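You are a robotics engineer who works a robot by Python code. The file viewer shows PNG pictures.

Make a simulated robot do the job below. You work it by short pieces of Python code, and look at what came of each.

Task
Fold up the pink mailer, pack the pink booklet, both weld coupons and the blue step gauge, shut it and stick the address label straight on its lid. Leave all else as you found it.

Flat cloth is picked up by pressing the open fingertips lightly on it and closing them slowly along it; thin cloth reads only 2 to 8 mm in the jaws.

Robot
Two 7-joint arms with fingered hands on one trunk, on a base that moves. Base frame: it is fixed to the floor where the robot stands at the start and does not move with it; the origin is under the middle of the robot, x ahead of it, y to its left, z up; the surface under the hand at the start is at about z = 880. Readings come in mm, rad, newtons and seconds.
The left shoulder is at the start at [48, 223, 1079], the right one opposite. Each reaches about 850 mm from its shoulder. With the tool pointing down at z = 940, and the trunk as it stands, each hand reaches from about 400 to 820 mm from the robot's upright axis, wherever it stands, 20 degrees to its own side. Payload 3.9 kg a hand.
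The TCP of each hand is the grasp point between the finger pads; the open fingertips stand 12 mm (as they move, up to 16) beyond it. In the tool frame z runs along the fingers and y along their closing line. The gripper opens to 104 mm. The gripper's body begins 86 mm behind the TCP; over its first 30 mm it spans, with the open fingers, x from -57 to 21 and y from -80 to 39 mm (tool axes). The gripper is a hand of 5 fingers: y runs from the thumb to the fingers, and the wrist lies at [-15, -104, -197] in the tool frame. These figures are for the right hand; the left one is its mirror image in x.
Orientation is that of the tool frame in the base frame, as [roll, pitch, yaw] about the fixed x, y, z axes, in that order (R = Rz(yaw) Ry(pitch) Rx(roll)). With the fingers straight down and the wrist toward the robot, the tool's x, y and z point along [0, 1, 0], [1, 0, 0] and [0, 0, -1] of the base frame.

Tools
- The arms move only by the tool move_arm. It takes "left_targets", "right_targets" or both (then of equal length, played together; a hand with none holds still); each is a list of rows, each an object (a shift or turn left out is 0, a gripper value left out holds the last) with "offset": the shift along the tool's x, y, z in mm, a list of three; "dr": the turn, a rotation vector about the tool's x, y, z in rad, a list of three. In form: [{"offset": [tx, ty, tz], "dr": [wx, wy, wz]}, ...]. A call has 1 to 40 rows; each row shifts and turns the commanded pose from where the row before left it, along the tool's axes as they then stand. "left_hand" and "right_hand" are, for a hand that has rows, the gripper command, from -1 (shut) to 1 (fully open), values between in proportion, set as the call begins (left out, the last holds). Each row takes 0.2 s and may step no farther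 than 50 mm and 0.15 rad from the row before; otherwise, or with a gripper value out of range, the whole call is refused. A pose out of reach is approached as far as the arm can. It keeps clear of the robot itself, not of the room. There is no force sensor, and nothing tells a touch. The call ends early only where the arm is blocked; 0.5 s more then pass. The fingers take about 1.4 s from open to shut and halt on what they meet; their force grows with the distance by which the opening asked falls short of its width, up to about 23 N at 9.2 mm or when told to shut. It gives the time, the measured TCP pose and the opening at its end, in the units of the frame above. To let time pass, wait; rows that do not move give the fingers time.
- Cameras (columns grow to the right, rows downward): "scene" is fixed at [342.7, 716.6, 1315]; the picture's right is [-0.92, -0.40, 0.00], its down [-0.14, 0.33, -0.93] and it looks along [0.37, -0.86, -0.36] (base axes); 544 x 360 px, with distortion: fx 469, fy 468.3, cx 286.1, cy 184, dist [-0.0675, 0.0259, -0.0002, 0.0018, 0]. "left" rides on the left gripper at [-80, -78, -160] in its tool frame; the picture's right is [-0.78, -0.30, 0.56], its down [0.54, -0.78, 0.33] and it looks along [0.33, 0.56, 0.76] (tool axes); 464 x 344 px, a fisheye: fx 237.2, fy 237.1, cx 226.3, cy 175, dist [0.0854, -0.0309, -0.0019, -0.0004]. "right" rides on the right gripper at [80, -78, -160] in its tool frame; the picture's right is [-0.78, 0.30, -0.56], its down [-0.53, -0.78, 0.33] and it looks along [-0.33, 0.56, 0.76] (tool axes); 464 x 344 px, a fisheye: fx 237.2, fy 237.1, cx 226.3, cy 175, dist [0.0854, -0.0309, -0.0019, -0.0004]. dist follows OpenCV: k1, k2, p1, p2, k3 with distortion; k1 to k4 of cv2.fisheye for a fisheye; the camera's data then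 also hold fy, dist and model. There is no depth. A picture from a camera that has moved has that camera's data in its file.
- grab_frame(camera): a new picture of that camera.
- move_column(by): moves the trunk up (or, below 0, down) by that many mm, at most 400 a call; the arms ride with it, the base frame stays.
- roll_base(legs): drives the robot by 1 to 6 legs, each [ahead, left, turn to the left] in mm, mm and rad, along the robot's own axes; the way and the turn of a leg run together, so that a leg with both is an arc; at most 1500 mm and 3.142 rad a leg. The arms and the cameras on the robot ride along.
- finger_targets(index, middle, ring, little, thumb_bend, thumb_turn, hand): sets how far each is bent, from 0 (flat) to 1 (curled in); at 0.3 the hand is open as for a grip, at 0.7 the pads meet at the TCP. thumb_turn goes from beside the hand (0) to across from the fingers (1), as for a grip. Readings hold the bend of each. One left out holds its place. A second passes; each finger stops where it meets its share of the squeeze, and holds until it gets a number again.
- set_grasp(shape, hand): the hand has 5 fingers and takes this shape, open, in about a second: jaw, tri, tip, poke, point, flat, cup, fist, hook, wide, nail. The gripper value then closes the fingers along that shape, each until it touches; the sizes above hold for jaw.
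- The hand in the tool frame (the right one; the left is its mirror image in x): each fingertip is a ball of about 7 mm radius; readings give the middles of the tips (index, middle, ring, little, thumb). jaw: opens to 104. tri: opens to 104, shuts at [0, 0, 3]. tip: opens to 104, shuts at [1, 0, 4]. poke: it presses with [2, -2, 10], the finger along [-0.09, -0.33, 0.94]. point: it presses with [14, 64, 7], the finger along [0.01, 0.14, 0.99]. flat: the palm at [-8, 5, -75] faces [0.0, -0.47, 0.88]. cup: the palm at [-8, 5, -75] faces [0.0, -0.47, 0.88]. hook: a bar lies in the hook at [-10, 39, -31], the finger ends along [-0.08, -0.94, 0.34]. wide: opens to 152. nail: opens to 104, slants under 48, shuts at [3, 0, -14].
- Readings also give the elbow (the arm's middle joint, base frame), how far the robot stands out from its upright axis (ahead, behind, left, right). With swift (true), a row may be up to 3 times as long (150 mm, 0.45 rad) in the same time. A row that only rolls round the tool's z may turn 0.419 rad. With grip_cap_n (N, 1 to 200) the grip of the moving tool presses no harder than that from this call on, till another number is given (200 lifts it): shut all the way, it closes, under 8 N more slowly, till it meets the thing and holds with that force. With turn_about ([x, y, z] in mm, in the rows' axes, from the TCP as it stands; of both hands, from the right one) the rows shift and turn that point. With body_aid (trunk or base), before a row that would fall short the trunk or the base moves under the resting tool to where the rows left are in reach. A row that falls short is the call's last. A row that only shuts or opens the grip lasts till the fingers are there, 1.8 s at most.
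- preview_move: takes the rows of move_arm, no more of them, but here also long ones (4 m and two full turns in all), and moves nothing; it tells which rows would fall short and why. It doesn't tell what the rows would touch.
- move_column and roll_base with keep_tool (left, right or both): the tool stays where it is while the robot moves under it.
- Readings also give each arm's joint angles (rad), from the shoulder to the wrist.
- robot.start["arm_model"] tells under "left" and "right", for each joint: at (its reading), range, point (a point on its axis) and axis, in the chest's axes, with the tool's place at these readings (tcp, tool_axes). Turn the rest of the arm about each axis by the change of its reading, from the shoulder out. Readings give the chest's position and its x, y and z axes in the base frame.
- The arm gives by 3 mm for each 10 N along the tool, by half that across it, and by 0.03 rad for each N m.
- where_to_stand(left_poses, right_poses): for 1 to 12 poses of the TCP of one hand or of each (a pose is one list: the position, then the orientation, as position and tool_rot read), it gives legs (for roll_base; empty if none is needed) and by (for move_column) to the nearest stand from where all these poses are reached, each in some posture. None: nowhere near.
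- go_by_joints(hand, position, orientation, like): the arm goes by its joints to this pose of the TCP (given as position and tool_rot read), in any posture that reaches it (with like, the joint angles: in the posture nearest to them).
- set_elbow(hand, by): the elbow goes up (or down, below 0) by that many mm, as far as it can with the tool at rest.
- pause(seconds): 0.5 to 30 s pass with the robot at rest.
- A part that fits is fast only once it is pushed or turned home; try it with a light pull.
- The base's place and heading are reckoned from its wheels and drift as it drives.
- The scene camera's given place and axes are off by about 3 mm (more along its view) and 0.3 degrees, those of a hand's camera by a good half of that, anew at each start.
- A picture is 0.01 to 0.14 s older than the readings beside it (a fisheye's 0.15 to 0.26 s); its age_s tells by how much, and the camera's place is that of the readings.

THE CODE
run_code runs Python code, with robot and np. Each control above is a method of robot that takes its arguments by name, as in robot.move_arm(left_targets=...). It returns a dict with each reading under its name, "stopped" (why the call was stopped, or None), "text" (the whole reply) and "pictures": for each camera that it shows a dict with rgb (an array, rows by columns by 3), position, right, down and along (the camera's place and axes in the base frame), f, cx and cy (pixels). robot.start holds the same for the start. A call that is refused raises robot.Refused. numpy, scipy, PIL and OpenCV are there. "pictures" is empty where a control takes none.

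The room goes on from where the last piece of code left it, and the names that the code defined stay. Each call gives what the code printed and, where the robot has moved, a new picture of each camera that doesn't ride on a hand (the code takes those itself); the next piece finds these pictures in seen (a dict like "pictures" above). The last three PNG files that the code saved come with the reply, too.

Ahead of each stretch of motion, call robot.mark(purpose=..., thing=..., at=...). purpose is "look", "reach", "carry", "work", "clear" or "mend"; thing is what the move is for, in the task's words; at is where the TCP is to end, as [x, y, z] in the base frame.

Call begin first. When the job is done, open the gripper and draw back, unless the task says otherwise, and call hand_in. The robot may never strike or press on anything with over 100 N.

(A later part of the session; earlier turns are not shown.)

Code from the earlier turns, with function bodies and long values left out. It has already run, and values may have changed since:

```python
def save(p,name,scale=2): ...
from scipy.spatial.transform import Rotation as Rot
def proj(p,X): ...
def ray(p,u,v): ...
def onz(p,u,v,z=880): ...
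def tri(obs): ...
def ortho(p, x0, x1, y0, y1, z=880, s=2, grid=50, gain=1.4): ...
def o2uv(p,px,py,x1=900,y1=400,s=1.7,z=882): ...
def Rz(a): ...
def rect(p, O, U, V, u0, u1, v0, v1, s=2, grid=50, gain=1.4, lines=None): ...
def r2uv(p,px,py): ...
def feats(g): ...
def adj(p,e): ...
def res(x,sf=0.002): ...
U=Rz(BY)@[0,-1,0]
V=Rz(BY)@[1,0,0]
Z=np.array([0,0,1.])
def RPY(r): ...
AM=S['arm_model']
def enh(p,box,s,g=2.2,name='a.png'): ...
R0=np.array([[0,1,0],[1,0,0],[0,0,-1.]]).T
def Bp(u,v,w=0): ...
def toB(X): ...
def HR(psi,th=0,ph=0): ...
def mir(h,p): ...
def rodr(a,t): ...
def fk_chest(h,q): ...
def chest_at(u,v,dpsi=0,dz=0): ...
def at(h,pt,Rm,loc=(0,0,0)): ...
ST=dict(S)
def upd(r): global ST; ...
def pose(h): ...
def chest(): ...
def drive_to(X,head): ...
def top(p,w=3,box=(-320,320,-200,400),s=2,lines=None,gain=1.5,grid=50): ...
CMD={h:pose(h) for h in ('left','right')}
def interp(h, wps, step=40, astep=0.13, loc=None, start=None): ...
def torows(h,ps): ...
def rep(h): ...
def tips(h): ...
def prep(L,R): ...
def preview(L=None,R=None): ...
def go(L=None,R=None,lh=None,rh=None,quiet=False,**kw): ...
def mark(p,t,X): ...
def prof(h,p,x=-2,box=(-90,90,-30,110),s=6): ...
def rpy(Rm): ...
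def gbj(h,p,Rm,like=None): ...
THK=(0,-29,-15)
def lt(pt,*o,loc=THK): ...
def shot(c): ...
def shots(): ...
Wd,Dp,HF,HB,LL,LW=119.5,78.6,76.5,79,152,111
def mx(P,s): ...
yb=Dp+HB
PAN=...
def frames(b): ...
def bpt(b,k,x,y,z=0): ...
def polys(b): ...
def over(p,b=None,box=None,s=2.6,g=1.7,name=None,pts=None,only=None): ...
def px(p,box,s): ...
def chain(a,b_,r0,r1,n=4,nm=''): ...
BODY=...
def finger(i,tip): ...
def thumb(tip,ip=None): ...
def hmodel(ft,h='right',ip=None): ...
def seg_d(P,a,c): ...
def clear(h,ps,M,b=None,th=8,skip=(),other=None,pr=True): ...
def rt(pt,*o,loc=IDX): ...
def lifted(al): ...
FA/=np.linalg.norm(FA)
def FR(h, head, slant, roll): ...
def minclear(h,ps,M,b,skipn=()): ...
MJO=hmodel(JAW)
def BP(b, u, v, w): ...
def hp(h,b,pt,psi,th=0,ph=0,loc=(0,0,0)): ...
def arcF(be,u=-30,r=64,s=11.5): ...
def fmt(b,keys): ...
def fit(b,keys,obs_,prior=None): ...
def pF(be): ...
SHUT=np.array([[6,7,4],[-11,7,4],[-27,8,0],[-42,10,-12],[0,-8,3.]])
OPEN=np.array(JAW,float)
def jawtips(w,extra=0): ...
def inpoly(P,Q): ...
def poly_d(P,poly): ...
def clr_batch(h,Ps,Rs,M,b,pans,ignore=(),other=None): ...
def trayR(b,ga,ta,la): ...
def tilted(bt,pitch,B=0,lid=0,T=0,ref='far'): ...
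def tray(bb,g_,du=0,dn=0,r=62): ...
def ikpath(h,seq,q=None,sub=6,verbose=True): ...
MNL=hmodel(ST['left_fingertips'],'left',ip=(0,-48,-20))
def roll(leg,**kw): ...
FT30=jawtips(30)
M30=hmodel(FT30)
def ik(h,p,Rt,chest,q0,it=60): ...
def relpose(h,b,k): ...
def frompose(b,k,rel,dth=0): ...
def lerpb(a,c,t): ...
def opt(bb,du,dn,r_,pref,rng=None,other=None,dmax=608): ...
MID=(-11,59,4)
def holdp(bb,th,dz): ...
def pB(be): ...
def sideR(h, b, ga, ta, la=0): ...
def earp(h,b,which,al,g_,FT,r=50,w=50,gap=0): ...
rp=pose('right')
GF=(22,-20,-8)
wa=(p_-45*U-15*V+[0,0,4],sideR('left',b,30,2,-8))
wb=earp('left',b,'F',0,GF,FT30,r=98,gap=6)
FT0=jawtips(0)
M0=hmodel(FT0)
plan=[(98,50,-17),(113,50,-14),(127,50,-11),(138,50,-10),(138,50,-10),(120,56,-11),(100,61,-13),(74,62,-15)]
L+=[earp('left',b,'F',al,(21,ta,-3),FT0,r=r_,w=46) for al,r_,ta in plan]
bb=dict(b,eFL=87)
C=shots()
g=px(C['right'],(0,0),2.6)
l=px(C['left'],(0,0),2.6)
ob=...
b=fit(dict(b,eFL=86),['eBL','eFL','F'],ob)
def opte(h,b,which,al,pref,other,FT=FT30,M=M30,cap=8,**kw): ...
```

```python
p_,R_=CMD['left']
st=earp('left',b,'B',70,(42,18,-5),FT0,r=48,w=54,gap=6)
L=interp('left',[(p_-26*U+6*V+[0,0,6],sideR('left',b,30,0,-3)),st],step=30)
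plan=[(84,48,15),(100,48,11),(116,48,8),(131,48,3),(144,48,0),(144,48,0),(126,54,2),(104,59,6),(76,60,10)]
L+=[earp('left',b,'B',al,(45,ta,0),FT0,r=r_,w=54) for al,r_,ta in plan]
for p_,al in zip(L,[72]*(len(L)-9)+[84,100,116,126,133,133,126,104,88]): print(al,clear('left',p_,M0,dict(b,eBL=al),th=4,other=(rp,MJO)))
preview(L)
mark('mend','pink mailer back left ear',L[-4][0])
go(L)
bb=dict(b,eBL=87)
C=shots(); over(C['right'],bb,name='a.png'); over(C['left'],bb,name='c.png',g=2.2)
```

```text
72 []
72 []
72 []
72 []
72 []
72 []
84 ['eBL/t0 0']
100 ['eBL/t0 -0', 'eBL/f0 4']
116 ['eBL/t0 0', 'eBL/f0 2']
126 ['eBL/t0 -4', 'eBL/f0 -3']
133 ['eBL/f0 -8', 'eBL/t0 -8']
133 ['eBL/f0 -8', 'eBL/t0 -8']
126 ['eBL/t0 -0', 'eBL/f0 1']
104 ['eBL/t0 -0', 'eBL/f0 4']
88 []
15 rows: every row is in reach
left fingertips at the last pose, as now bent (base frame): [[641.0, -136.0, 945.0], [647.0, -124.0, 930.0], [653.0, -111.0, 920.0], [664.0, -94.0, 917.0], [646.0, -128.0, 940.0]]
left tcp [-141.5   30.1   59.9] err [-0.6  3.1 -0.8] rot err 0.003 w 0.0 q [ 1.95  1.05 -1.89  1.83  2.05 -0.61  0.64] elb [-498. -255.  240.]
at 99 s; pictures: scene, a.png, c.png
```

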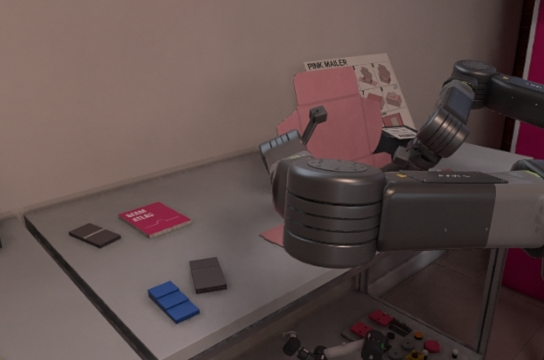

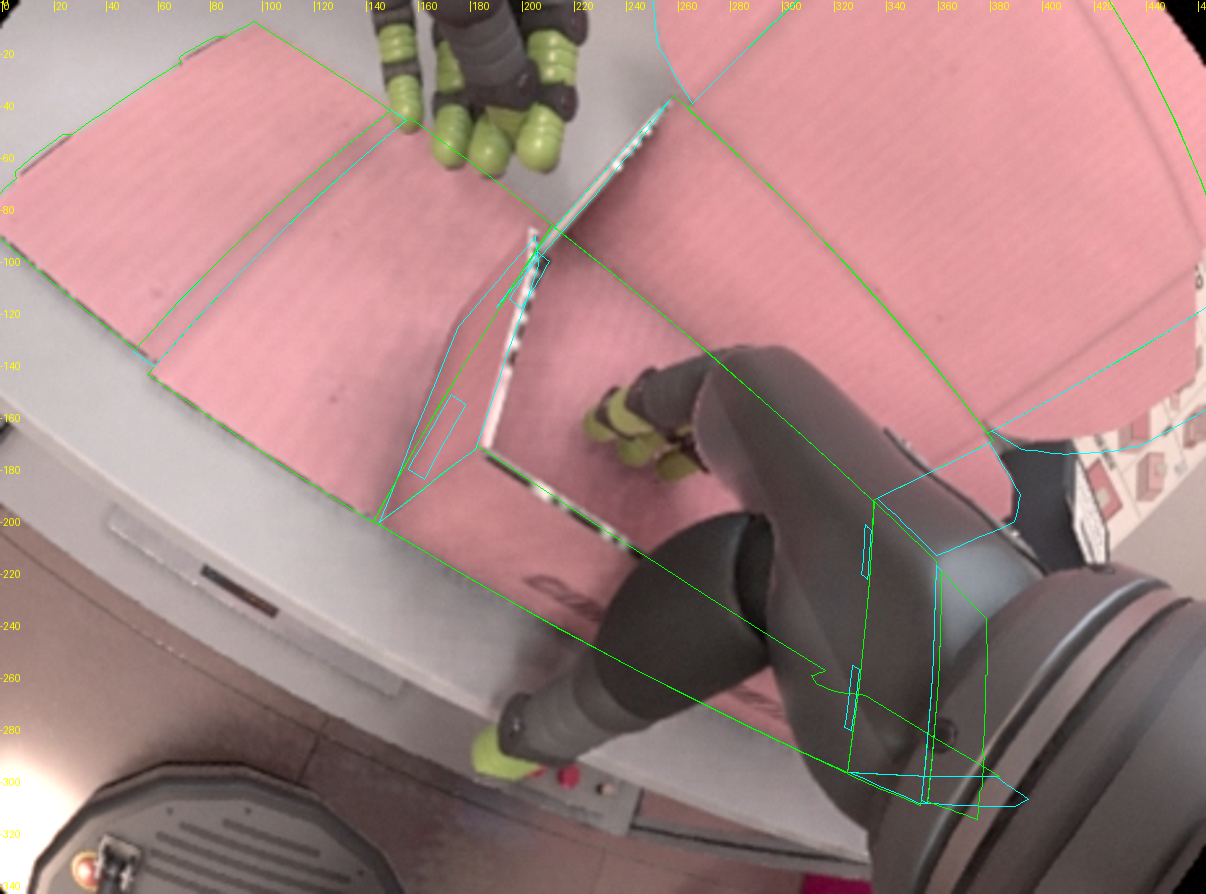

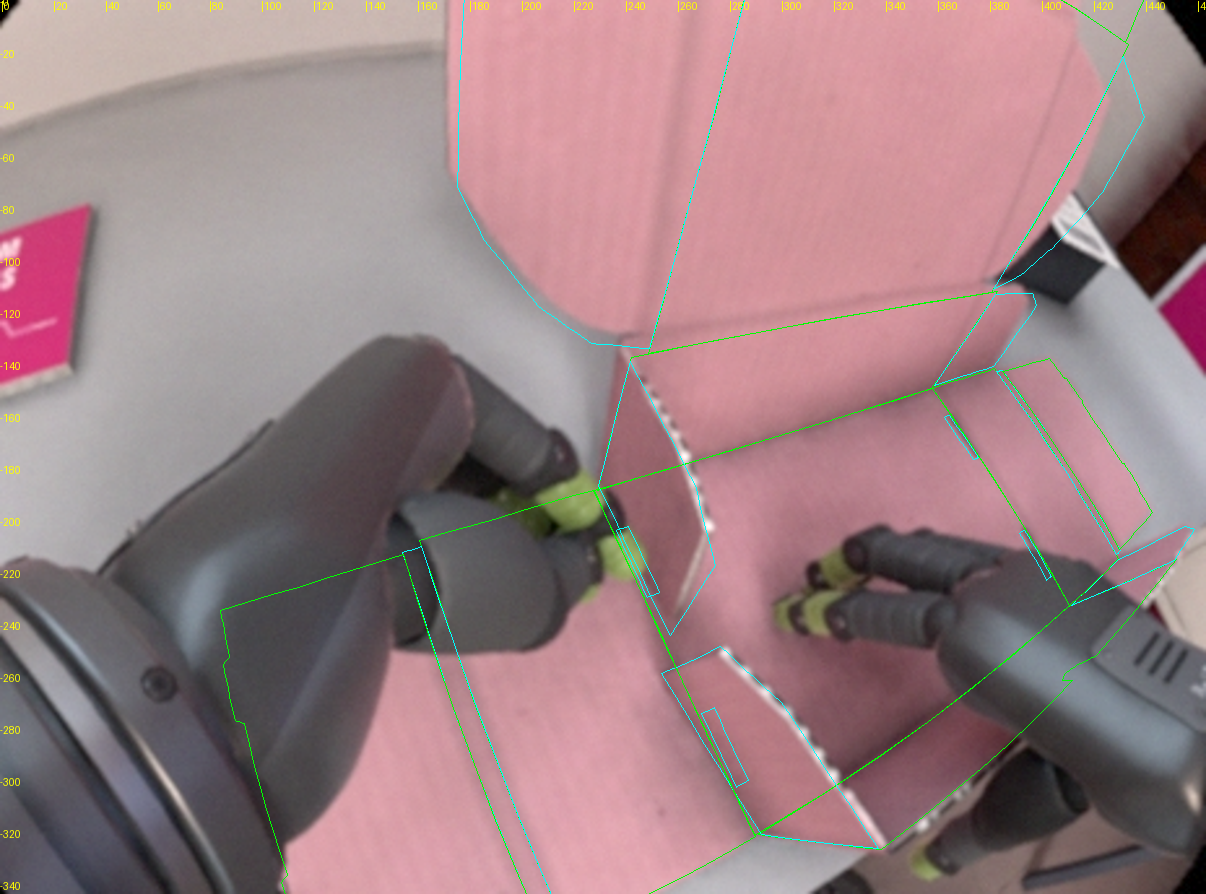

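```python
g=px(C['right'],(0,0),2.6); l=px(C['left'],(0,0),2.6)
ob=[l('eBL',-192,Dp+60,708,526),l('eBL',-118,Dp+77,623,347),l('B',111,yb,993,281),l('dR',179,228,1108,100),l('dL',-179,228,447,165),g('B',111,yb,984,424),g('eBL',-118,Dp+77,672,102),l('eFL',-192,-Dp-58,723,650),g('eFL',-192,-Dp-58,537,228)]
b=fit(dict(b,eBL=88),['B','lid','eBL','eFL'],ob)
def edge_v(u): return -122-0.089*u
print([(toB(bpt(b,*k)).round(),round(edge_v(toB(bpt(b,*k))[0]))) for k in [('iL',-262,-73.5),('iR',262,-73.5),('base',0,-Dp)]])
b2=dict(b,v=b['v']-66)
def sidept(h,bb,rho,v_,off):
    s=-1 if h=='left' else 1; return bpt(bb,'i'+('L' if s<0 else 'R'),s*(206+rho),v_,-2.6-off)
def chainb(bb,S_,h1,T):
    h2=T*0.54 if T<100 else T*(0.54-0.04*(T-100)/80)
    return dict(bb,**{'o'+S_:h1,'s'+S_:h2,'i'+S_:T-h2})
holdS=(bpt(b2,'base',18,-4,7.8)-HR(b['yaw'],-2)@np.array(MID),HR(b['yaw'],-2))
q=ST['left_joint angles']
for h1,T,hd,th,v_ in [(0,0,-48,40,-61),(10,14,-50,35,-61),(30,15,-58,28,-60),(50,17,-68,22,-58),(70,22,-76,16,-56),(90,30,-80,12,-55),(90,60,-80,5,-55),(90,90,-80,-5,-55),(90,110,-80,-12,-55)]:
    bb=chainb(b2,'L',h1,T); Rm=HR(hd+b['yaw'],th); c=sidept('left',bb,60,v_,9); ps=(c-Rm@mir('left',THK),Rm)
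    q,err,mg,pts=ik('left',*ps,chest(),q); print(h1,T,toB(c).round(),round(err),q.round(2),clear('left',ps,MNL,bb,th=6,other=(holdS,MJO)))
```

```text
{'B': 75.4, 'lid': -1.4, 'eBL': 86.7, 'eFL': 81.2} res [[0.8, 2.5], [-1.7, -0.2], [-5.2, 0.7], [-11.9, 28.9], [-3.2, -2.4], [-0.4, -0.8], [0.1, -2.7], [-1.3, -0.9], [-1.3, 3.1]]
[(array([-261.,  -60.,    2.]), -99), (array([ 261., -107.,    2.]), -145), (array([ -1., -89.,   2.]), -122)]
0 0 [-264. -114.   -9.] 0 [ 2.33  1.78 -2.57  2.23  2.72 -0.37 -1.57] ['iL/th -1', 'iL/tt 1']
10 14 [-262. -114.   32.] 0 [ 1.79  1.71 -1.89  2.27  2.55 -0.4  -1.24] ['iL/tt 1', 'iL/th 3']
30 15 [-242. -115.   81.] 0 [ 1.48  1.6  -1.33  2.26  2.31 -0.62 -0.82] ['iL/tt 1']
50 17 [-206. -116.  120.] 0 [ 1.24  1.36 -0.84  2.22  2.14 -0.93 -0.54] ['iL/tt 1']
70 22 [-155. -118.  145.] 0 [ 1.31  1.03 -0.73  2.18  1.97 -1.21 -0.29] ['iL/tt 1']
90 30 [ -96. -123.  146.] 0 [ 1.48  0.83 -0.91  2.16  1.86 -1.22 -0.16] ['iL/tt 1']
90 60 [ -67. -125.  128.] 0 [ 1.61  0.73 -1.1   2.15  1.78 -1.22 -0.05] ['iL/tt 1', 'hand/t0 -4', 'hand/f0 -0']
90 90 [ -52. -127.   98.] 0 [ 1.71  0.63 -1.29  2.11  1.72 -1.26  0.02] ['iL/tt 1', 'iL/th 3', 'hand/f0 -18', 'hand/t0 -17']
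90 110 [ -51. -127.   76.] 0 [ 1.75  0.56 -1.4   2.08  1.69 -1.29  0.05] ['iL/tt 1', 'iL/th 1', 'hand/f1 -27', 'hand/f0 -22']
at 99 s; pictures: none, as the robot has not moved
```

```python
import inspect
names=[n for n,v in list(globals().items()) if inspect.isfunction(v) and v.__globals__ is globals()]
print(names)
print(PAN); print(BODY); print(OPEN,SHUT); print(FA,R0)
P=shots()
over(P['scene'],b,(0,0,544,360),2.4,1.4,'a.png'); over(P['left'],b,None,2.4,1.5,'b.png'); over(P['right'],b,None,2.4,1.5,'c.png')
rep('left');rep('right')
```

```text
['save', 'proj', 'ray', 'onz', 'tri', 'ortho', 'o2uv', 'l', 'res', 'Rz', 'rect', 'r2uv', 'feats', 'adj', 'RPY', 'fk_chest', 'enh', 'Bp', 'toB', 'HR', 'mir', 'rodr', 'ik', 'chest_at', 'at', 'upd', 'pose', 'chest', 'drive_to', 'shot', 'frames', 'top', 'interp', 'torows', 'rep', 'tips', 'prep', 'preview', 'go', 'mark', 'prof', 'rpy', 'gbj', 'lt', 'shots', 'mx', 'bpt', 'polys', 'over', 'fit', 'px', 'f', 'g', 'chain', 'finger', 'thumb', 'hmodel', 'seg_d', 'poly_d', 'clear', 'rt', 'lifted', 'FR', 'minclear', 'roll', 'BP', 'hp', 'arcF', 'pF', 'fmt', 'jawtips', 'inpoly', 'clr_batch', 'trayR', 'tilted', 'tray', 'ikpath', 'relpose', 'frompose', 'lerpb', 'opt', 'holdp', 'pB', 'sideR', 'earp', 'opte', 'edge_v', 'sidept', 'chainb']
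{'base': (None, None, [(-119.5, -78.6), (119.5, -78.6), (119.5, 78.6), (-119.5, 78.6)]), 'F': ('base', ((0, -78.6), (-1, 0)), [(-118, -78.6), (-118, -155.1), (-10, -155.1), (-7, -148.1), (0, -145.1), (7, -148.1), (10, -155.1), (118, -155.1), (118, -78.6)]), 'B': ('base', ((0, 78.6), (1, 0)), [(-118, 78.6), (-118, 157.6), (118, 157.6), (118, 78.6)]), 'lid': ('B', ((0, 157.6), (1, 0)), [(-111, 157.6), (-111, 309.6), (111, 309.6), (111, 157.6)]), 'T': ('lid', ((0, 309.6), (1, 0)), [(-106, 309.6), (-106, 365.6), (-101, 376.6), (-90, 380.6), (90, 380.6), (101, 376.6), (106, 365.6), (106, 309.6)]), 'eFL': ('F', ((-118, 0), (0, 1)), [(-118, -81.1), (-192, -81.1), (-192, -136.6), (-170, -150.6), (-118, -153.6)]), 'eBL': ('B', ((-118, 0), (0, 1)), [(-118, 82.1), (-192, 82.1), (-192, 138.6), (-170, 151.6), (-118, 155.6)]), 'dL': ('lid', ((-111, 0), (0, 1)), [(-111, 160), (-135, 168), (-155, 187), (-172, 212), (-179, 228), (-179, 280), (-111, 303)]), 'oL': ('base', ((-119.5, 0), (0, 1)), [(-119.5, -79), (-198, -79), (-198, 79), (-119.5, 79)]), 'sL': ('oL', ((-198, 0), (0, 1)), [(-198, -76), (-206, -76), (-206, 76), (-198, 76)]), 'iL': ('sL', ((-206, 0), (0, 1)), [(-206, -75), (-282, -73), (-282, -54), (-285, -52), (-285, -30), (-282, -28), (-282, 28), (-285, 30), (-285, 52), (-282, 54), (-282, 73), (-206, 75)]), 'eFR': ('F', ((118, 0), (0, -1)), [(118, -81.1), (192, -81.1), (192, -136.6), (170, -150.6), (118, -153.6)]), 'eBR': ('B', ((118, 0), (0, -1)), [(118, 82.1), (192, 82.1), (192, 138.6), (170, 151.6), (118, 155.6)]), 'dR': ('lid', ((111, 0), (0, -1)), [(111, 160), (135, 168), (155, 187), (172, 212), (179, 228), (179, 280), (111, 303)]), 'oR': ('base', ((119.5, 0), (0, -1)), [(119.5, -79), (198, -79), (198, 79), (119.5, 79)]), 'sR': ('oR', ((198, 0), (0, -1)), [(198, -76), (206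, -76), (206, 76), (198, 76)]), 'iR': ('sR', ((206, 0), (0, -1)), [(206, -75), (282, -73), (282, -54), (285, -52), (285, -30), (282, -28), (282, 28), (285, 30), (285, 52), (282, 54), (282, 73), (206, 75)])}
[('wrist', -15, -104, -197, 42), ('wrist', -15, -71, -153, 33), ('wrist', -15, -55, -130, 31), ('cam', 80, -78, -160, 24), ('cam', 40, -80, -165, 12), ('palm', 0, -33, -110, 20), ('palm', -15, -33, -110, 20), ('palm', -35, -33, -110, 20), ('palm', 5, -3, -96, 16), ('palm', -15, -3, -96, 16), ('palm', -40, -3, -96, 16), ('knuck', 9, 25, -82, 13), ('knuck', -9, 25, -82, 13), ('knuck', -27, 25, -82, 13), ('knuck', -45, 25, -82, 13)]
[[  6.  59.   3.]
 [-11.  59.   4.]
 [-28.  60.   0.]
 [-43.  57. -19.]
 [  0. -60.   2.]] [[  6.   7.   4.]
 [-11.   7.   4.]
 [-27.   8.   0.]
 [-42.  10. -12.]
 [  0.  -8.   3.]]
[0.         0.75071352 0.66062789] [[ 0.  1.  0.]
 [ 1.  0.  0.]
 [ 0.  0. -1.]]
left tcp [-141.5   30.1   59.9] err [-0.6  3.1 -0.8] rot err 0.003 w 0.0 q [ 1.95  1.05 -1.89  1.83  2.05 -0.61  0.64] elb [-498. -255.  240.]
right tcp [-57.9 -70.5  14.8] err [1.8 0.8 7.4] rot err 0.034 w 101.4 q [ 1.88  0.12 -1.68  2.    1.1  -1.66  1.96] elb [ 241. -108.  258.]
at 99 s; pictures: a.png, b.png, c.png
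```

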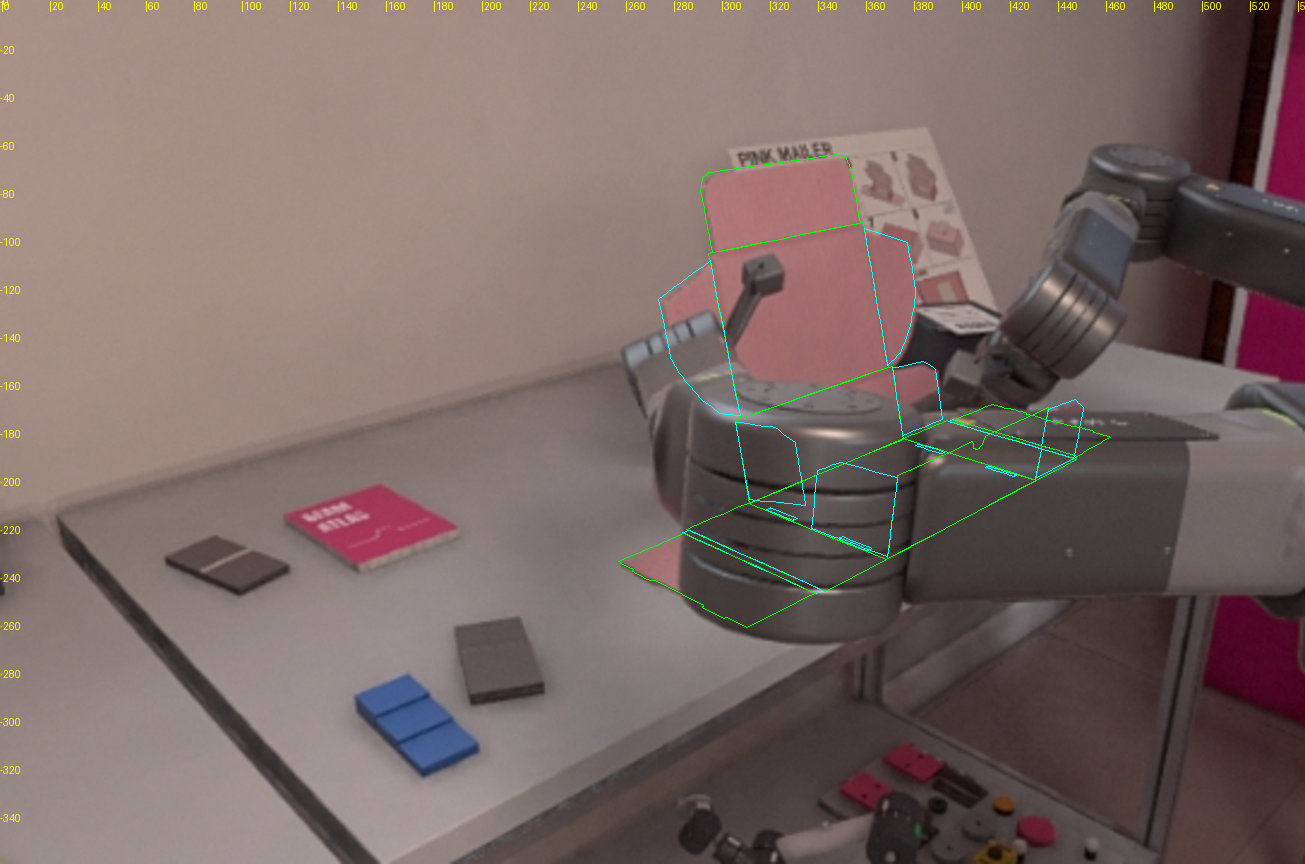

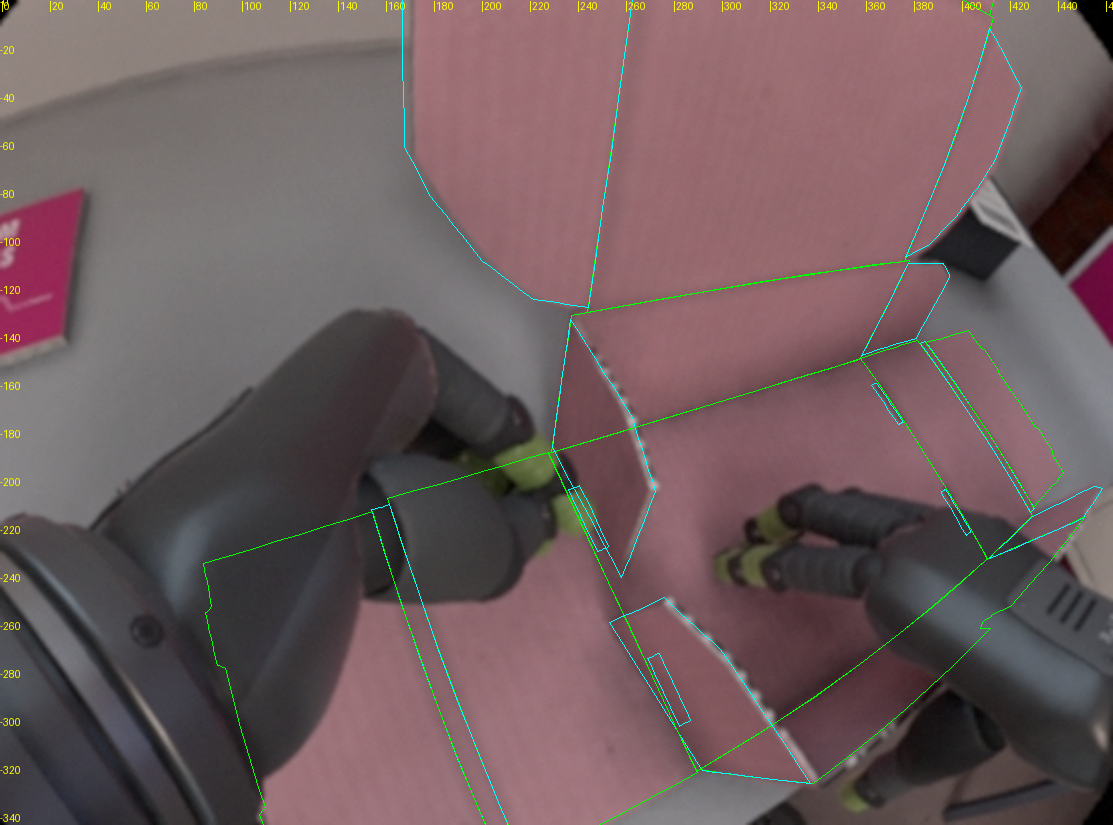

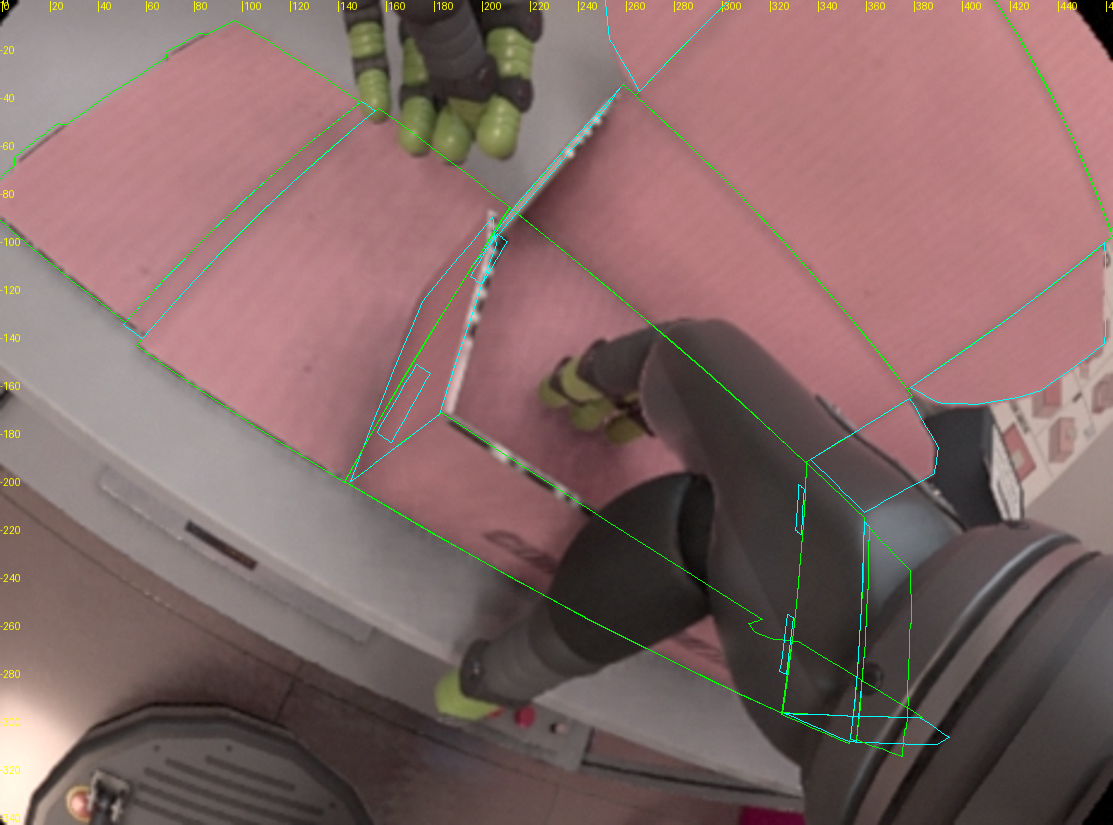

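```python
Vb=frames(b)['base'][0][:,1]; Ub=frames(b)['base'][0][:,0]
DR=66
def shiftb(b,d): t=toB(Bp(b['u'],b['v'],0)+d); return dict(b,u=t[0],v=t[1])
b2=shiftb(b,-DR*Vb)
ch2=(chest()[0]-DR*Vb,chest()[1])
print(b2['u'],b2['v'], 'edge in blank v', [ (round(edge_v(BP(b2,u_,0,0)[0])-BP(b2,u_,0,0)[1])) for u_ in (-260,0,260)])
def sidep(h,bb,h1,T,rho,v_,head,th,op,i=1,gap=0,ph=0):
    s=-1 if h=='left' else 1; S_='L' if s<0 else 'R'
    bc=chainb(bb,S_,h1,T); c=sidept(h,bc,rho,v_,7.2+gap); Rm=HR(s*head+bb['yaw'],th,ph)
    return (c-Rm@mir(h,jawtips(op)[i]),Rm),bc,hmodel(jawtips(op))
holdS=hp('right',b2,(18,-4,2.5+7.2),0,-2,0,MID)
def ikp(h,seq,ch,q,start):
    last=start
    for n,ps in seq:
        worst=0
        for p_ in interp(h,[ps],step=40,astep=0.2,start=last):
            q,err,mg,pts=ik(h,*p_,ch,q,it=25); worst=max(worst,err)
        last=ps
        print(n,'err',round(err),round(worst),q.round(2),'elb',toB(pts[3]).round(),'wr',toB(pts[5]).round())
    return q
for head0,th0 in ((30,65),(45,60),(15,60)):
    L_=[(0,0,52,-100,head0,th0,104,6),(0,0,52,-64,head0,th0,104,6),(12,5,52,-62,head0+5,th0,104,0),(30,12,52,-56,head0+20,th0-4,104,0),(55,20,50,-46,70,52,104,0),(80,28,48,-30,85,45,104,0),(90,55,45,-20,90,40,90,0),(90,90,42,-19,90,35,64,0),(90,120,42,-19,90,20,50,0),(90,150,42,-19,90,7,34,0),(90,180,42,-19,90,-2,13,0)]
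    seq=[]
    for h1,T,rho,v_,hd,th,op,gap in L_:
        ps,bc,M=sidep('left',b2,h1,T,rho,v_,hd,th,op,gap=gap); seq.append(((h1,T),ps))
        if head0==30: print((h1,T),toB(ps[0]).round(),clear('left',ps,M,bc,10,other=(holdS,MJO)))
    ikp('left',seq,ch2,np.array(ST['left_joint angles']),(CMD['left'][0]-DR*Vb,CMD['left'][1]))
print(AM['left']['range'])
```

```text
0.428516406758325 -76.2383121202111 edge in blank v [-46, -46, -46]
(0, 0) [-273. -183.  -65.] []
(0, 0) [-270. -147.  -65.] ['iL/f2 -2', 'iL/f1 3', 'table/t2 5']
(12, 5) [-271. -144.  -25.] ['iL/t0 -4', 'iL/f1 -1']
(30, 12) [-263. -138.   24.] ['iL/t0 -7', 'iL/f0 -4']
(55, 20) [-228. -126.   76.] ['iL/t0 -5', 'iL/t1 0']
(80, 28) [-173. -106.   98.] ['iL/t0 -1', 'iL/t1 -0']
(90, 55) [-129.  -96.   92.] ['iL/t1 -0', 'iL/t0 1']
(90, 90) [-109.  -97.   79.] ['eFL/tt -0', 'eFL/th 5', 'oL/tt 7', 'iL/t1 0', 'iL/t0 1']
(90, 120) [-105.  -97.   68.] ['eFL/tt -5', 'eFL/th -2', 'oL/tt 2', 'oL/th 5', 'iL/t1 -0', 'iL/t0 0']
(90, 150) [-109.  -97.   55.] ['eFL/tt -6', 'eFL/th -5', 'oL/tt 0', 'oL/th 2', 'sL/th 8', 'iL/t1 -0', 'iL/t0 0']
(90, 180) [-117.  -96.   45.] ['eFL/tt -7', 'eFL/th -7', 'oL/tt -1', 'oL/th -0', 'sL/th 7', 'iL/t1 0', 'iL/t0 0']
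(0, 0) err 0 0 [-0.5   0.43  0.37  2.06 -0.67  0.74  1.29] elb [-375. -656.  -49.] wr [-413. -356.  -76.]
(0, 0) err 0 0 [-0.39  0.47  0.3   2.01 -0.69  0.68  1.31] elb [-387. -622.  -61.] wr [-410. -320.  -76.]
(12, 5) err 0 0 [-0.37  0.6   0.32  2.05 -0.65  0.67  1.42] elb [-424. -608.  -43.] wr [-426. -305.  -36.]
(30, 12) err 0 0 [-0.26  0.91  0.28  2.01 -0.53  0.77  1.57] elb [-495. -553.   11.] wr [-454. -253.   29.]
(55, 20) err 0 0 [ 0.35  1.25 -0.26  1.9  -0.38  0.92  1.67] elb [-542. -454.   99.] wr [-445. -168.  115.]
(80, 28) err 0 0 [ 1.01  1.08 -0.78  1.74 -0.54  1.11  1.88] elb [-515. -359.  106.] wr [-386.  -90.  163.]
(90, 55) err 0 0 [ 1.29  0.99 -1.08  1.7  -0.56  1.09  1.89] elb [-496. -314.  130.] wr [-334.  -62.  176.]
(90, 90) err 0 0 [ 1.39  0.96 -1.22  1.73 -0.62  1.02  1.93] elb [-491. -301.  146.] wr [-306.  -64.  181.]
(90, 120) err 0 0 [ 1.66  0.92 -1.46  1.76 -0.78  1.01  2.12] elb [-481. -282.  193.] wr [-269.  -67.  217.]
(90, 150) err 0 0 [ 1.81  0.85 -1.6   1.78 -0.93  1.06  2.27] elb [-465. -266.  225.] wr [-235.  -70.  238.]
(90, 180) err 0 0 [ 1.87  0.8  -1.66  1.78 -1.04  1.12  2.37] elb [-453. -257.  240.] wr [-213.  -72.  246.]
(0, 0) err 0 0 [-0.19  0.26  0.61  1.94  2.03 -1.31 -1.37] elb [-327. -580. -103.] wr [-464. -314.  -54.]
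(0, 0) err 0 0 [-0.08  0.27  0.56  1.87  1.98 -1.29 -1.35] elb [-330. -546. -109.] wr [-461. -278.  -54.]
(12, 5) err 0 0 [-0.01  0.35  0.56  1.89  2.01 -1.33 -1.23] elb [-354. -523. -103.] wr [-473. -258.  -14.]
(30, 12) err 0 0 [ 0.19  0.55  0.41  1.81  2.1  -1.45 -1.1 ] elb [-412. -461.  -72.] wr [-487. -195.   51.]
(55, 20) err 0 0 [ 0.35  0.62  0.27  1.9   2.06 -1.39 -0.92] elb [-427. -420.  -53.] wr [-445. -168.  115.]
(80, 28) err 0 0 [ 0.71  0.66 -0.1   1.74  2.1  -1.47 -0.9 ] elb [-431. -337.   -7.] wr [-386.  -90.  163.]
(90, 55) err 0 0 [ 0.86  0.63 -0.31  1.7   2.06 -1.46 -0.9 ] elb [-420. -303.   13.] wr [-334.  -62.  177.]
(90, 90) err 0 0 [ 0.91  0.64 -0.42  1.73  2.   -1.41 -0.87] elb [-420. -295.   22.] wr [-306.  -64.  181.]
(90, 120) err 0 0 [ 1.12  0.72 -0.68  1.76  1.92 -1.39 -0.77] elb [-438. -274.   74.] wr [-269.  -67.  217.]
(90, 150) err 0 0 [ 1.34  0.75 -0.95  1.78  1.87 -1.39 -0.69] elb [-443. -257.  122.] wr [-234.  -70.  238.]
(90, 180) err 0 0 [ 1.47  0.74 -1.12  1.78  1.83 -1.41 -0.64] elb [-441. -248.  152.] wr [-212.  -72.  246.]
(0, 0) err 0 0 [ 0.24  1.48 -1.28  2.27 -1.66 -1.12  2.46] elb [-558. -485.  153.] wr [-357. -392.  -54.]
(0, 0) err 0 0 [ 0.26  1.43 -1.17  2.22 -1.59 -1.01  2.46] elb [-555. -480.  136.] wr [-354. -356.  -54.]
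(12, 5) err 0 0 [ 0.26  1.56 -1.08  2.29 -1.61 -0.93  2.59] elb [-561. -484.  179.] wr [-373. -345.  -14.]
(30, 12) err 8 8 [-0.07  1.82 -0.61  2.27 -1.81 -0.82  3.  ] elb [-554. -466.  266.] wr [-412. -306.   51.]
(55, 20) err 128 128 [-0.64  2.57 -0.4   1.93 -1.87 -1.63  3.  ] elb [-418. -295.  382.] wr [-465. -196.   99.]
(80, 28) err 199 199 [-0.58  2.57 -0.24  1.83 -1.98 -1.5   3.  ] elb [-416. -305.  395.] wr [-442. -143.  140.]
(90, 55) err 229 229 [-0.57  2.57 -0.11  1.83 -2.02 -1.35  3.  ] elb [-414. -306.  398.] wr [-409. -122.  158.]
(90, 90) err 233 233 [-0.55  2.57 -0.05  1.87 -2.02 -1.21  3.  ] elb [-413. -310.  402.] wr [-385. -122.  165.]
(90, 120) err 243 243 [-0.44  2.57 -0.02  1.97 -2.04 -0.94  3.  ] elb [-412. -332.  421.] wr [-363. -137.  195.]
(90, 150) err 246 246 [-0.38  2.57  0.01  2.04 -2.04 -0.73  3.  ] elb [-412. -345.  431.] wr [-345. -149.  210.]
(90, 180) err 243 243 [-0.36  2.57  0.02  2.08 -2.01 -0.6   3.  ] elb [-412. -350.  434.] wr [-335. -157.  213.]
[[-1.15192, 2.96706], [-0.40143, 2.56563], [-2.56563, 2.56563], [0.03491, 2.51327], [-2.86234, 2.86234], [-2.00713, 2.00713], [-3.00197, 3.00197]]
at 99 s; pictures: none, as the robot has not moved
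```

```python
print(tips('right').round(1), BP(b,18,-4,9.7))
Lp0,Lr0=CMD['left']
pre=hp('left',b,(-270,-112,95),-45,52,0,MID)
mid1=(Lp0-45*Ub+35*Z-15*Vb,Lr0)
Lw=interp('left',[(mid1[0],Rot.from_matrix(Lr0).as_matrix()@Rot.from_rotvec(0.15*Rot.from_matrix(Lr0.T@pre[1]).as_rotvec()).as_matrix()),pre],step=35,astep=0.14)
print(len(Lw))
for k,ps in enumerate(Lw):
    op=min(104,15*(k+1)); print(k,toB(ps[0]).round(),clear('left',ps,hmodel(jawtips(op)),b,15))
Rp0,Rr0=CMD['right']
hS=hp('right',b,(18,-4,9.7),0,-2,0,MID); print(toB(hS[0]),toB(Rp0))
def atw(ps,w): p=ps[0].copy(); p[2]=880+w; return (p,ps[1])
Rw=interp('right',[atw((Rp0+8*Ub,Rr0),24) if False else atw((Rp0,Rr0),22,),atw((Rp0+(hS[0]-Rp0)*.3,hS[1]),28),atw(hS,24),atw(hS,10)+(7,)],step=25)
for ps in Rw: print(toB(ps[0]).round(),clear('right',ps,MJO,b,8))
preview(Lw,Rw)
```

```text
[[ -59.4  -11.5   11.8]
 [ -41.7  -12.3   10.9]
 [ -26.6  -14.6   15.4]
 [ -10.8  -17.4   34.1]
 [ -62.  -130.1   14.3]] [ 23.87278309 -16.08545384   9.7       ]
10
0 [-164.   22.   78.] []
1 [-187.   16.   96.] []
2 [-201.   -2.   90.] []
3 [-214.  -21.   84.] []
4 [-228.  -39.   79.] []
5 [-241.  -58.   73.] []
6 [-255.  -76.   68.] []
7 [-269.  -95.   62.] []
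8 [-282. -113.   57.] []
9 [-296. -132.   51.] []
[  7.68326354 -73.69809695  15.75663361] [-59.73520507 -71.26498632   7.35663361]
[-60. -71.  22.] ['base/t1 6', 'base/t0 7']
[-40. -72.  28.] []
[-16. -73.  26.] []
[  8. -74.  24.] []
[  8. -74.  17.] ['base/t1 1', 'base/t0 2', 'F/th 4', 'table/t1 4', 'table/t0 5']
[  8. -74.  10.] ['base/t1 -6', 'base/t0 -5', 'F/th 1', 'table/t1 -3', 'table/t0 -2']
10 rows: every row is in reach
left fingertips at the last pose, as now bent (base frame): [[533.0, 65.0, 929.0], [550.0, 70.0, 930.0], [564.0, 77.0, 933.0], [575.0, 91.0, 942.0], [540.0, 66.0, 940.0]]
right fingertips at the last pose, as now bent (base frame): [[558.0, -257.0, 886.0], [552.0, -272.0, 885.0], [546.0, -287.0, 889.0], [538.0, -301.0, 908.0], [446.0, -217.0, 891.0]]
at 99 s; pictures: scene
```

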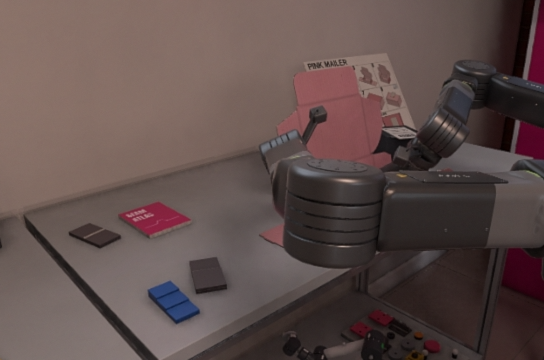

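```python
hS=hp('right',b,(18,-8,9.7),0,-2,0,MID)
Rw=interp('right',[atw((Rp0,Rr0),23),atw((Rp0+(hS[0]-Rp0)*.25,hS[1]),28),atw((Rp0+(hS[0]-Rp0)*.8,hS[1]),28),atw(hS,23),atw(hS,10)+(5,)],step=22)
print(len(Rw))
mark('reach','left side wall of the pink mailer',pre[0])
go(Lw,Rw,lh=1)
print(tips('right').round(1))
P=shots()
over(P['scene'],b,(130,40,480,300),3.4,1.4,'a.png'); over(P['left'],b,None,2.4,1.5,'b.png'); over(P['right'],b,None,2.4,1.5,'c.png')
```

```text
8
left tcp [-296.5 -129.2   50.5] err [-0.6  2.6 -0.5] rot err 0.007 w 104.0 q [ 2.34  2.16 -2.34  2.2   2.68 -0.71 -1.49] elb [-504. -558.   88.]
right tcp [  8.  -77.5  15.1] err [0.7 0.2 5.1] rot err 0.025 w 101.6 q [ 1.89  0.33 -1.7   2.18  1.09 -1.65  1.95] elb [ 308. -121.  258.]
[[   7.3  -18.6   11.6]
 [  25.   -19.6   10.6]
 [  40.1  -22.1   15.1]
 [  55.9  -24.9   33.7]
 [   3.  -137.1   15.1]]
at 102 s; pictures: scene, a.png, b.png, c.png
```

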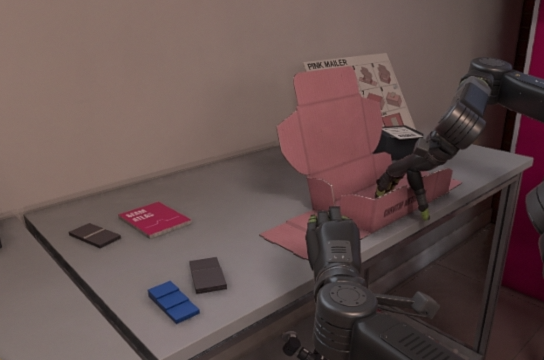

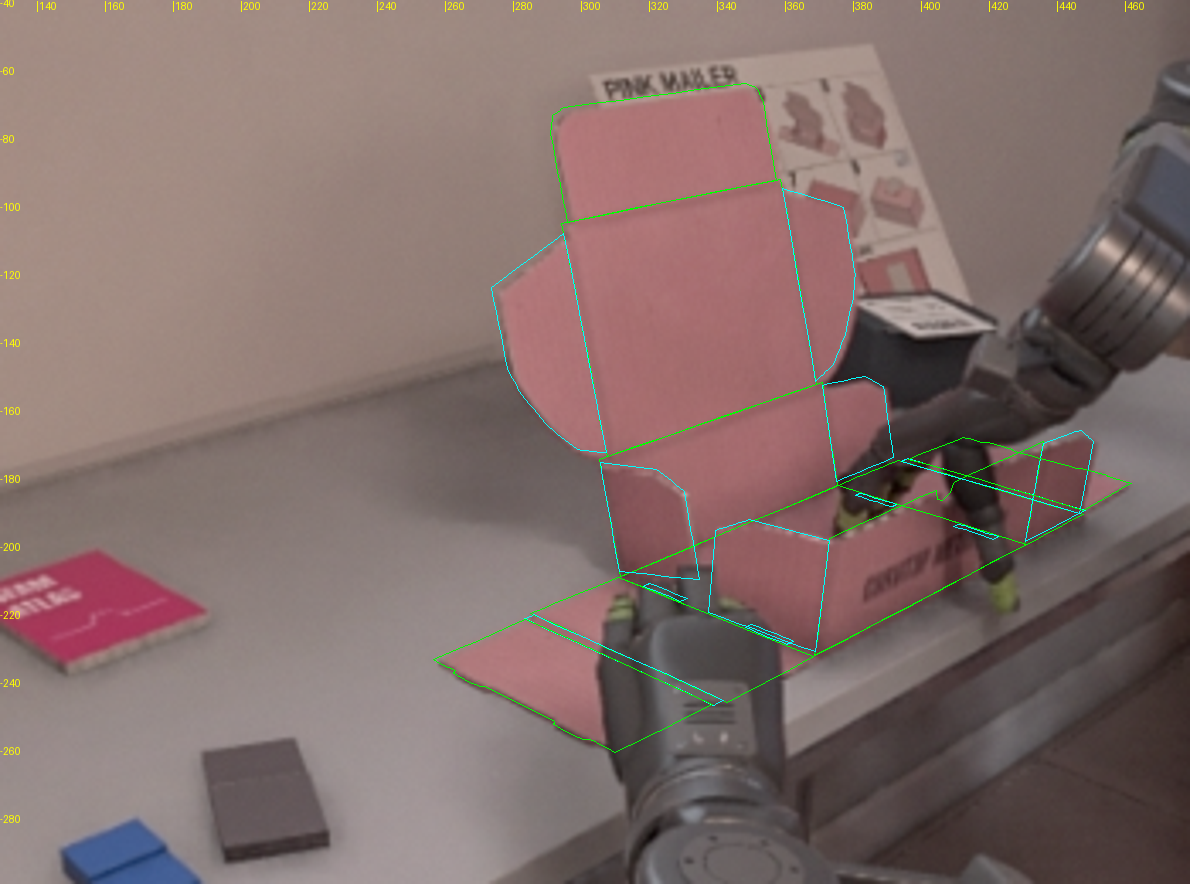

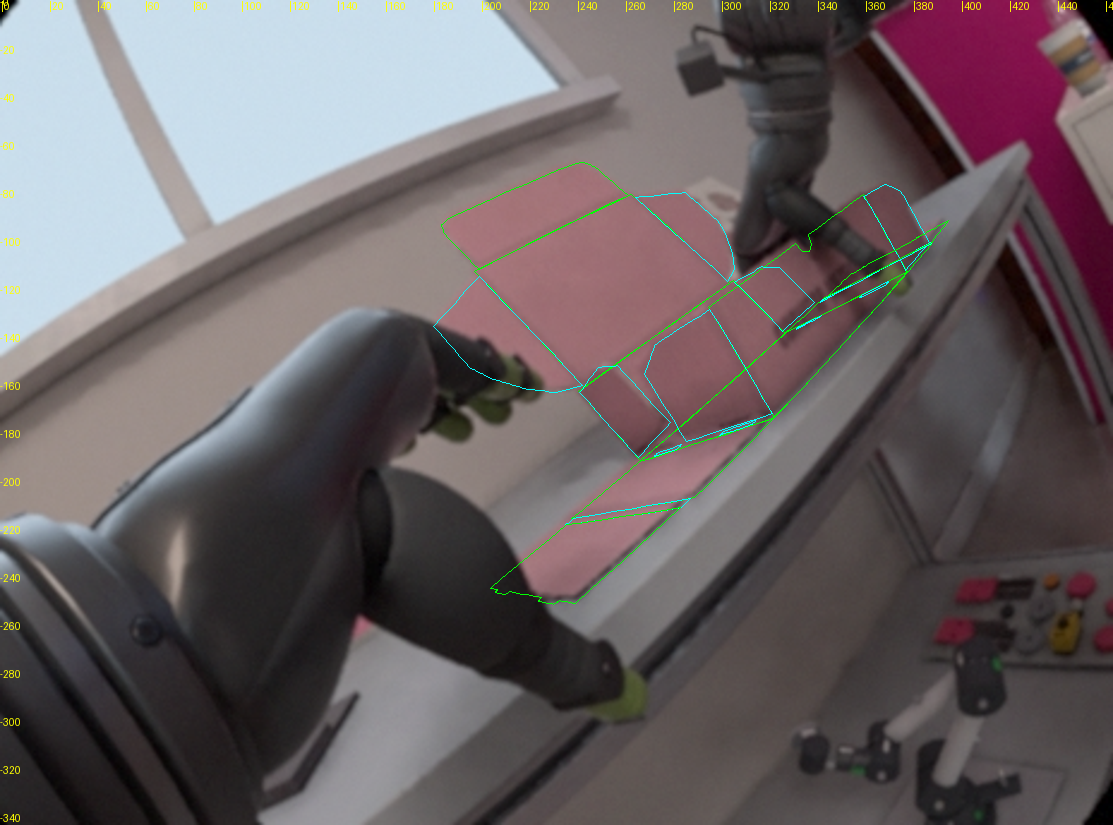

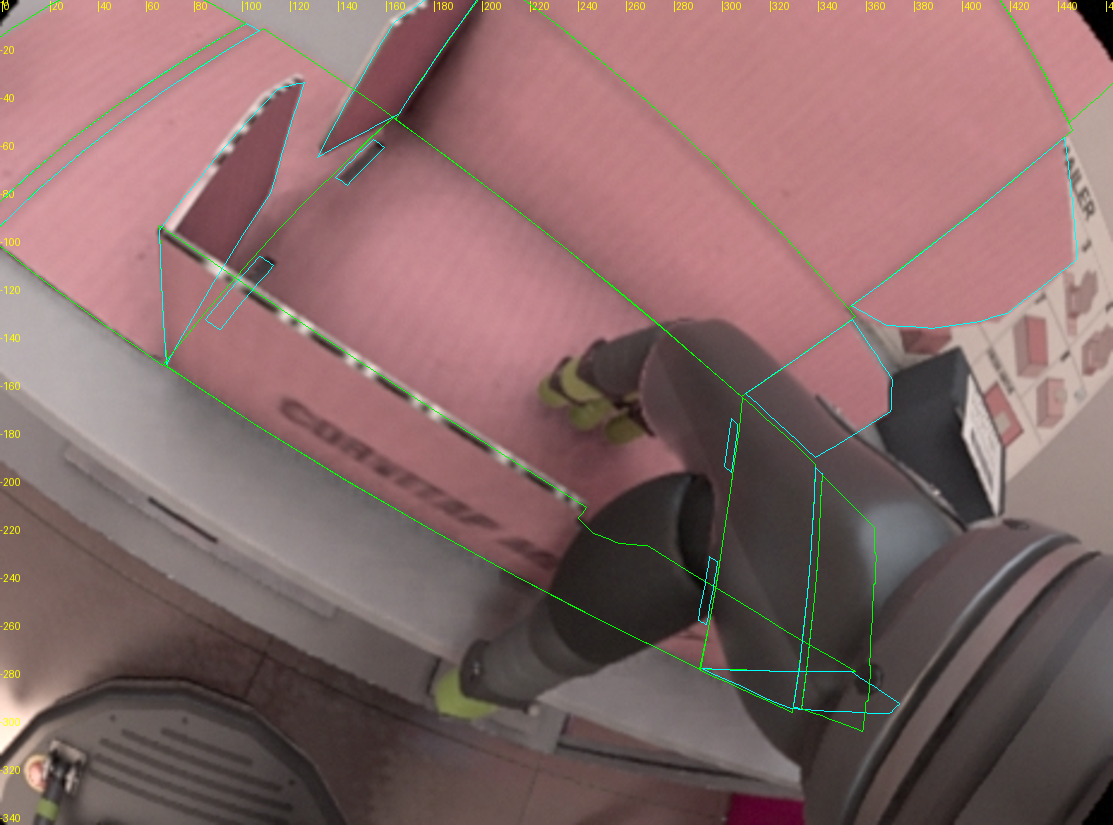

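```python
cmdR=CMD['right']; pR_before=pose('right'); cmdL=CMD['left']; pL_before=pose('left'); xyh0=list(ST['robot x, y, heading'])
mark('carry','pink mailer',pR_before[0]-66*V)
r=roll([-66,0,0]); print(r['text'][:300])
rep('right');rep('left'); print(tips('right').round(1))
P=shots()
d=pose('right')[0]-pR_before[0]; d[2]=0
b2=shiftb(b,d); print(b2['u'],b2['v'])
over(P['scene'],b2,(180,40,530,300),3.4,1.4,'a.png'); over(P['left'],b2,None,2.4,1.5,'b.png'); over(P['right'],b2,None,2.4,1.5,'c.png')
```

```text
[53.5, -91.4, -0.307] [   1. -545. -880.]
time_s: 105.3
left_position: [474.9, 87.6, 930.8]
left_tool_rot: [2.234, 0.002, 0.399]
left_width: 104.0
left_shape: jaw
left_bend: [0.3, 0.3, 0.3, 0.32, 0.3, 0.97]
left_fingertips: [[-5.7, 57.5, 2.3], [10.5, 59.4, 3.4], [28.6, 58.9, -0.1], [42.8, 55.7, -18.1], [0.1, -59.2, 1.4]]
left_joint angles: 
right tcp [   7.3 -141.7   15.6] err [0. 0. 0.] rot err 0.0 w 101.6 q [ 1.89  0.33 -1.7   2.18  1.09 -1.65  1.95] elb [ 307. -188.  258.]
left tcp [-296.1 -195.9   50.8] err [0. 0. 0.] rot err 0.0 w 104.0 q [ 2.34  2.17 -2.33  2.2   2.68 -0.71 -1.49] elb [-504. -625.   89.]
[[   6.5  -82.8   12. ]
 [  23.7  -86.6   11.2]
 [  39.3  -86.3   15.5]
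 [  55.1  -89.    34.1]
 [   2.4 -201.3   15.7]]
5.580792487860282 -74.75498222359481
at 105 s; pictures: scene, a.png, b.png, c.png
```

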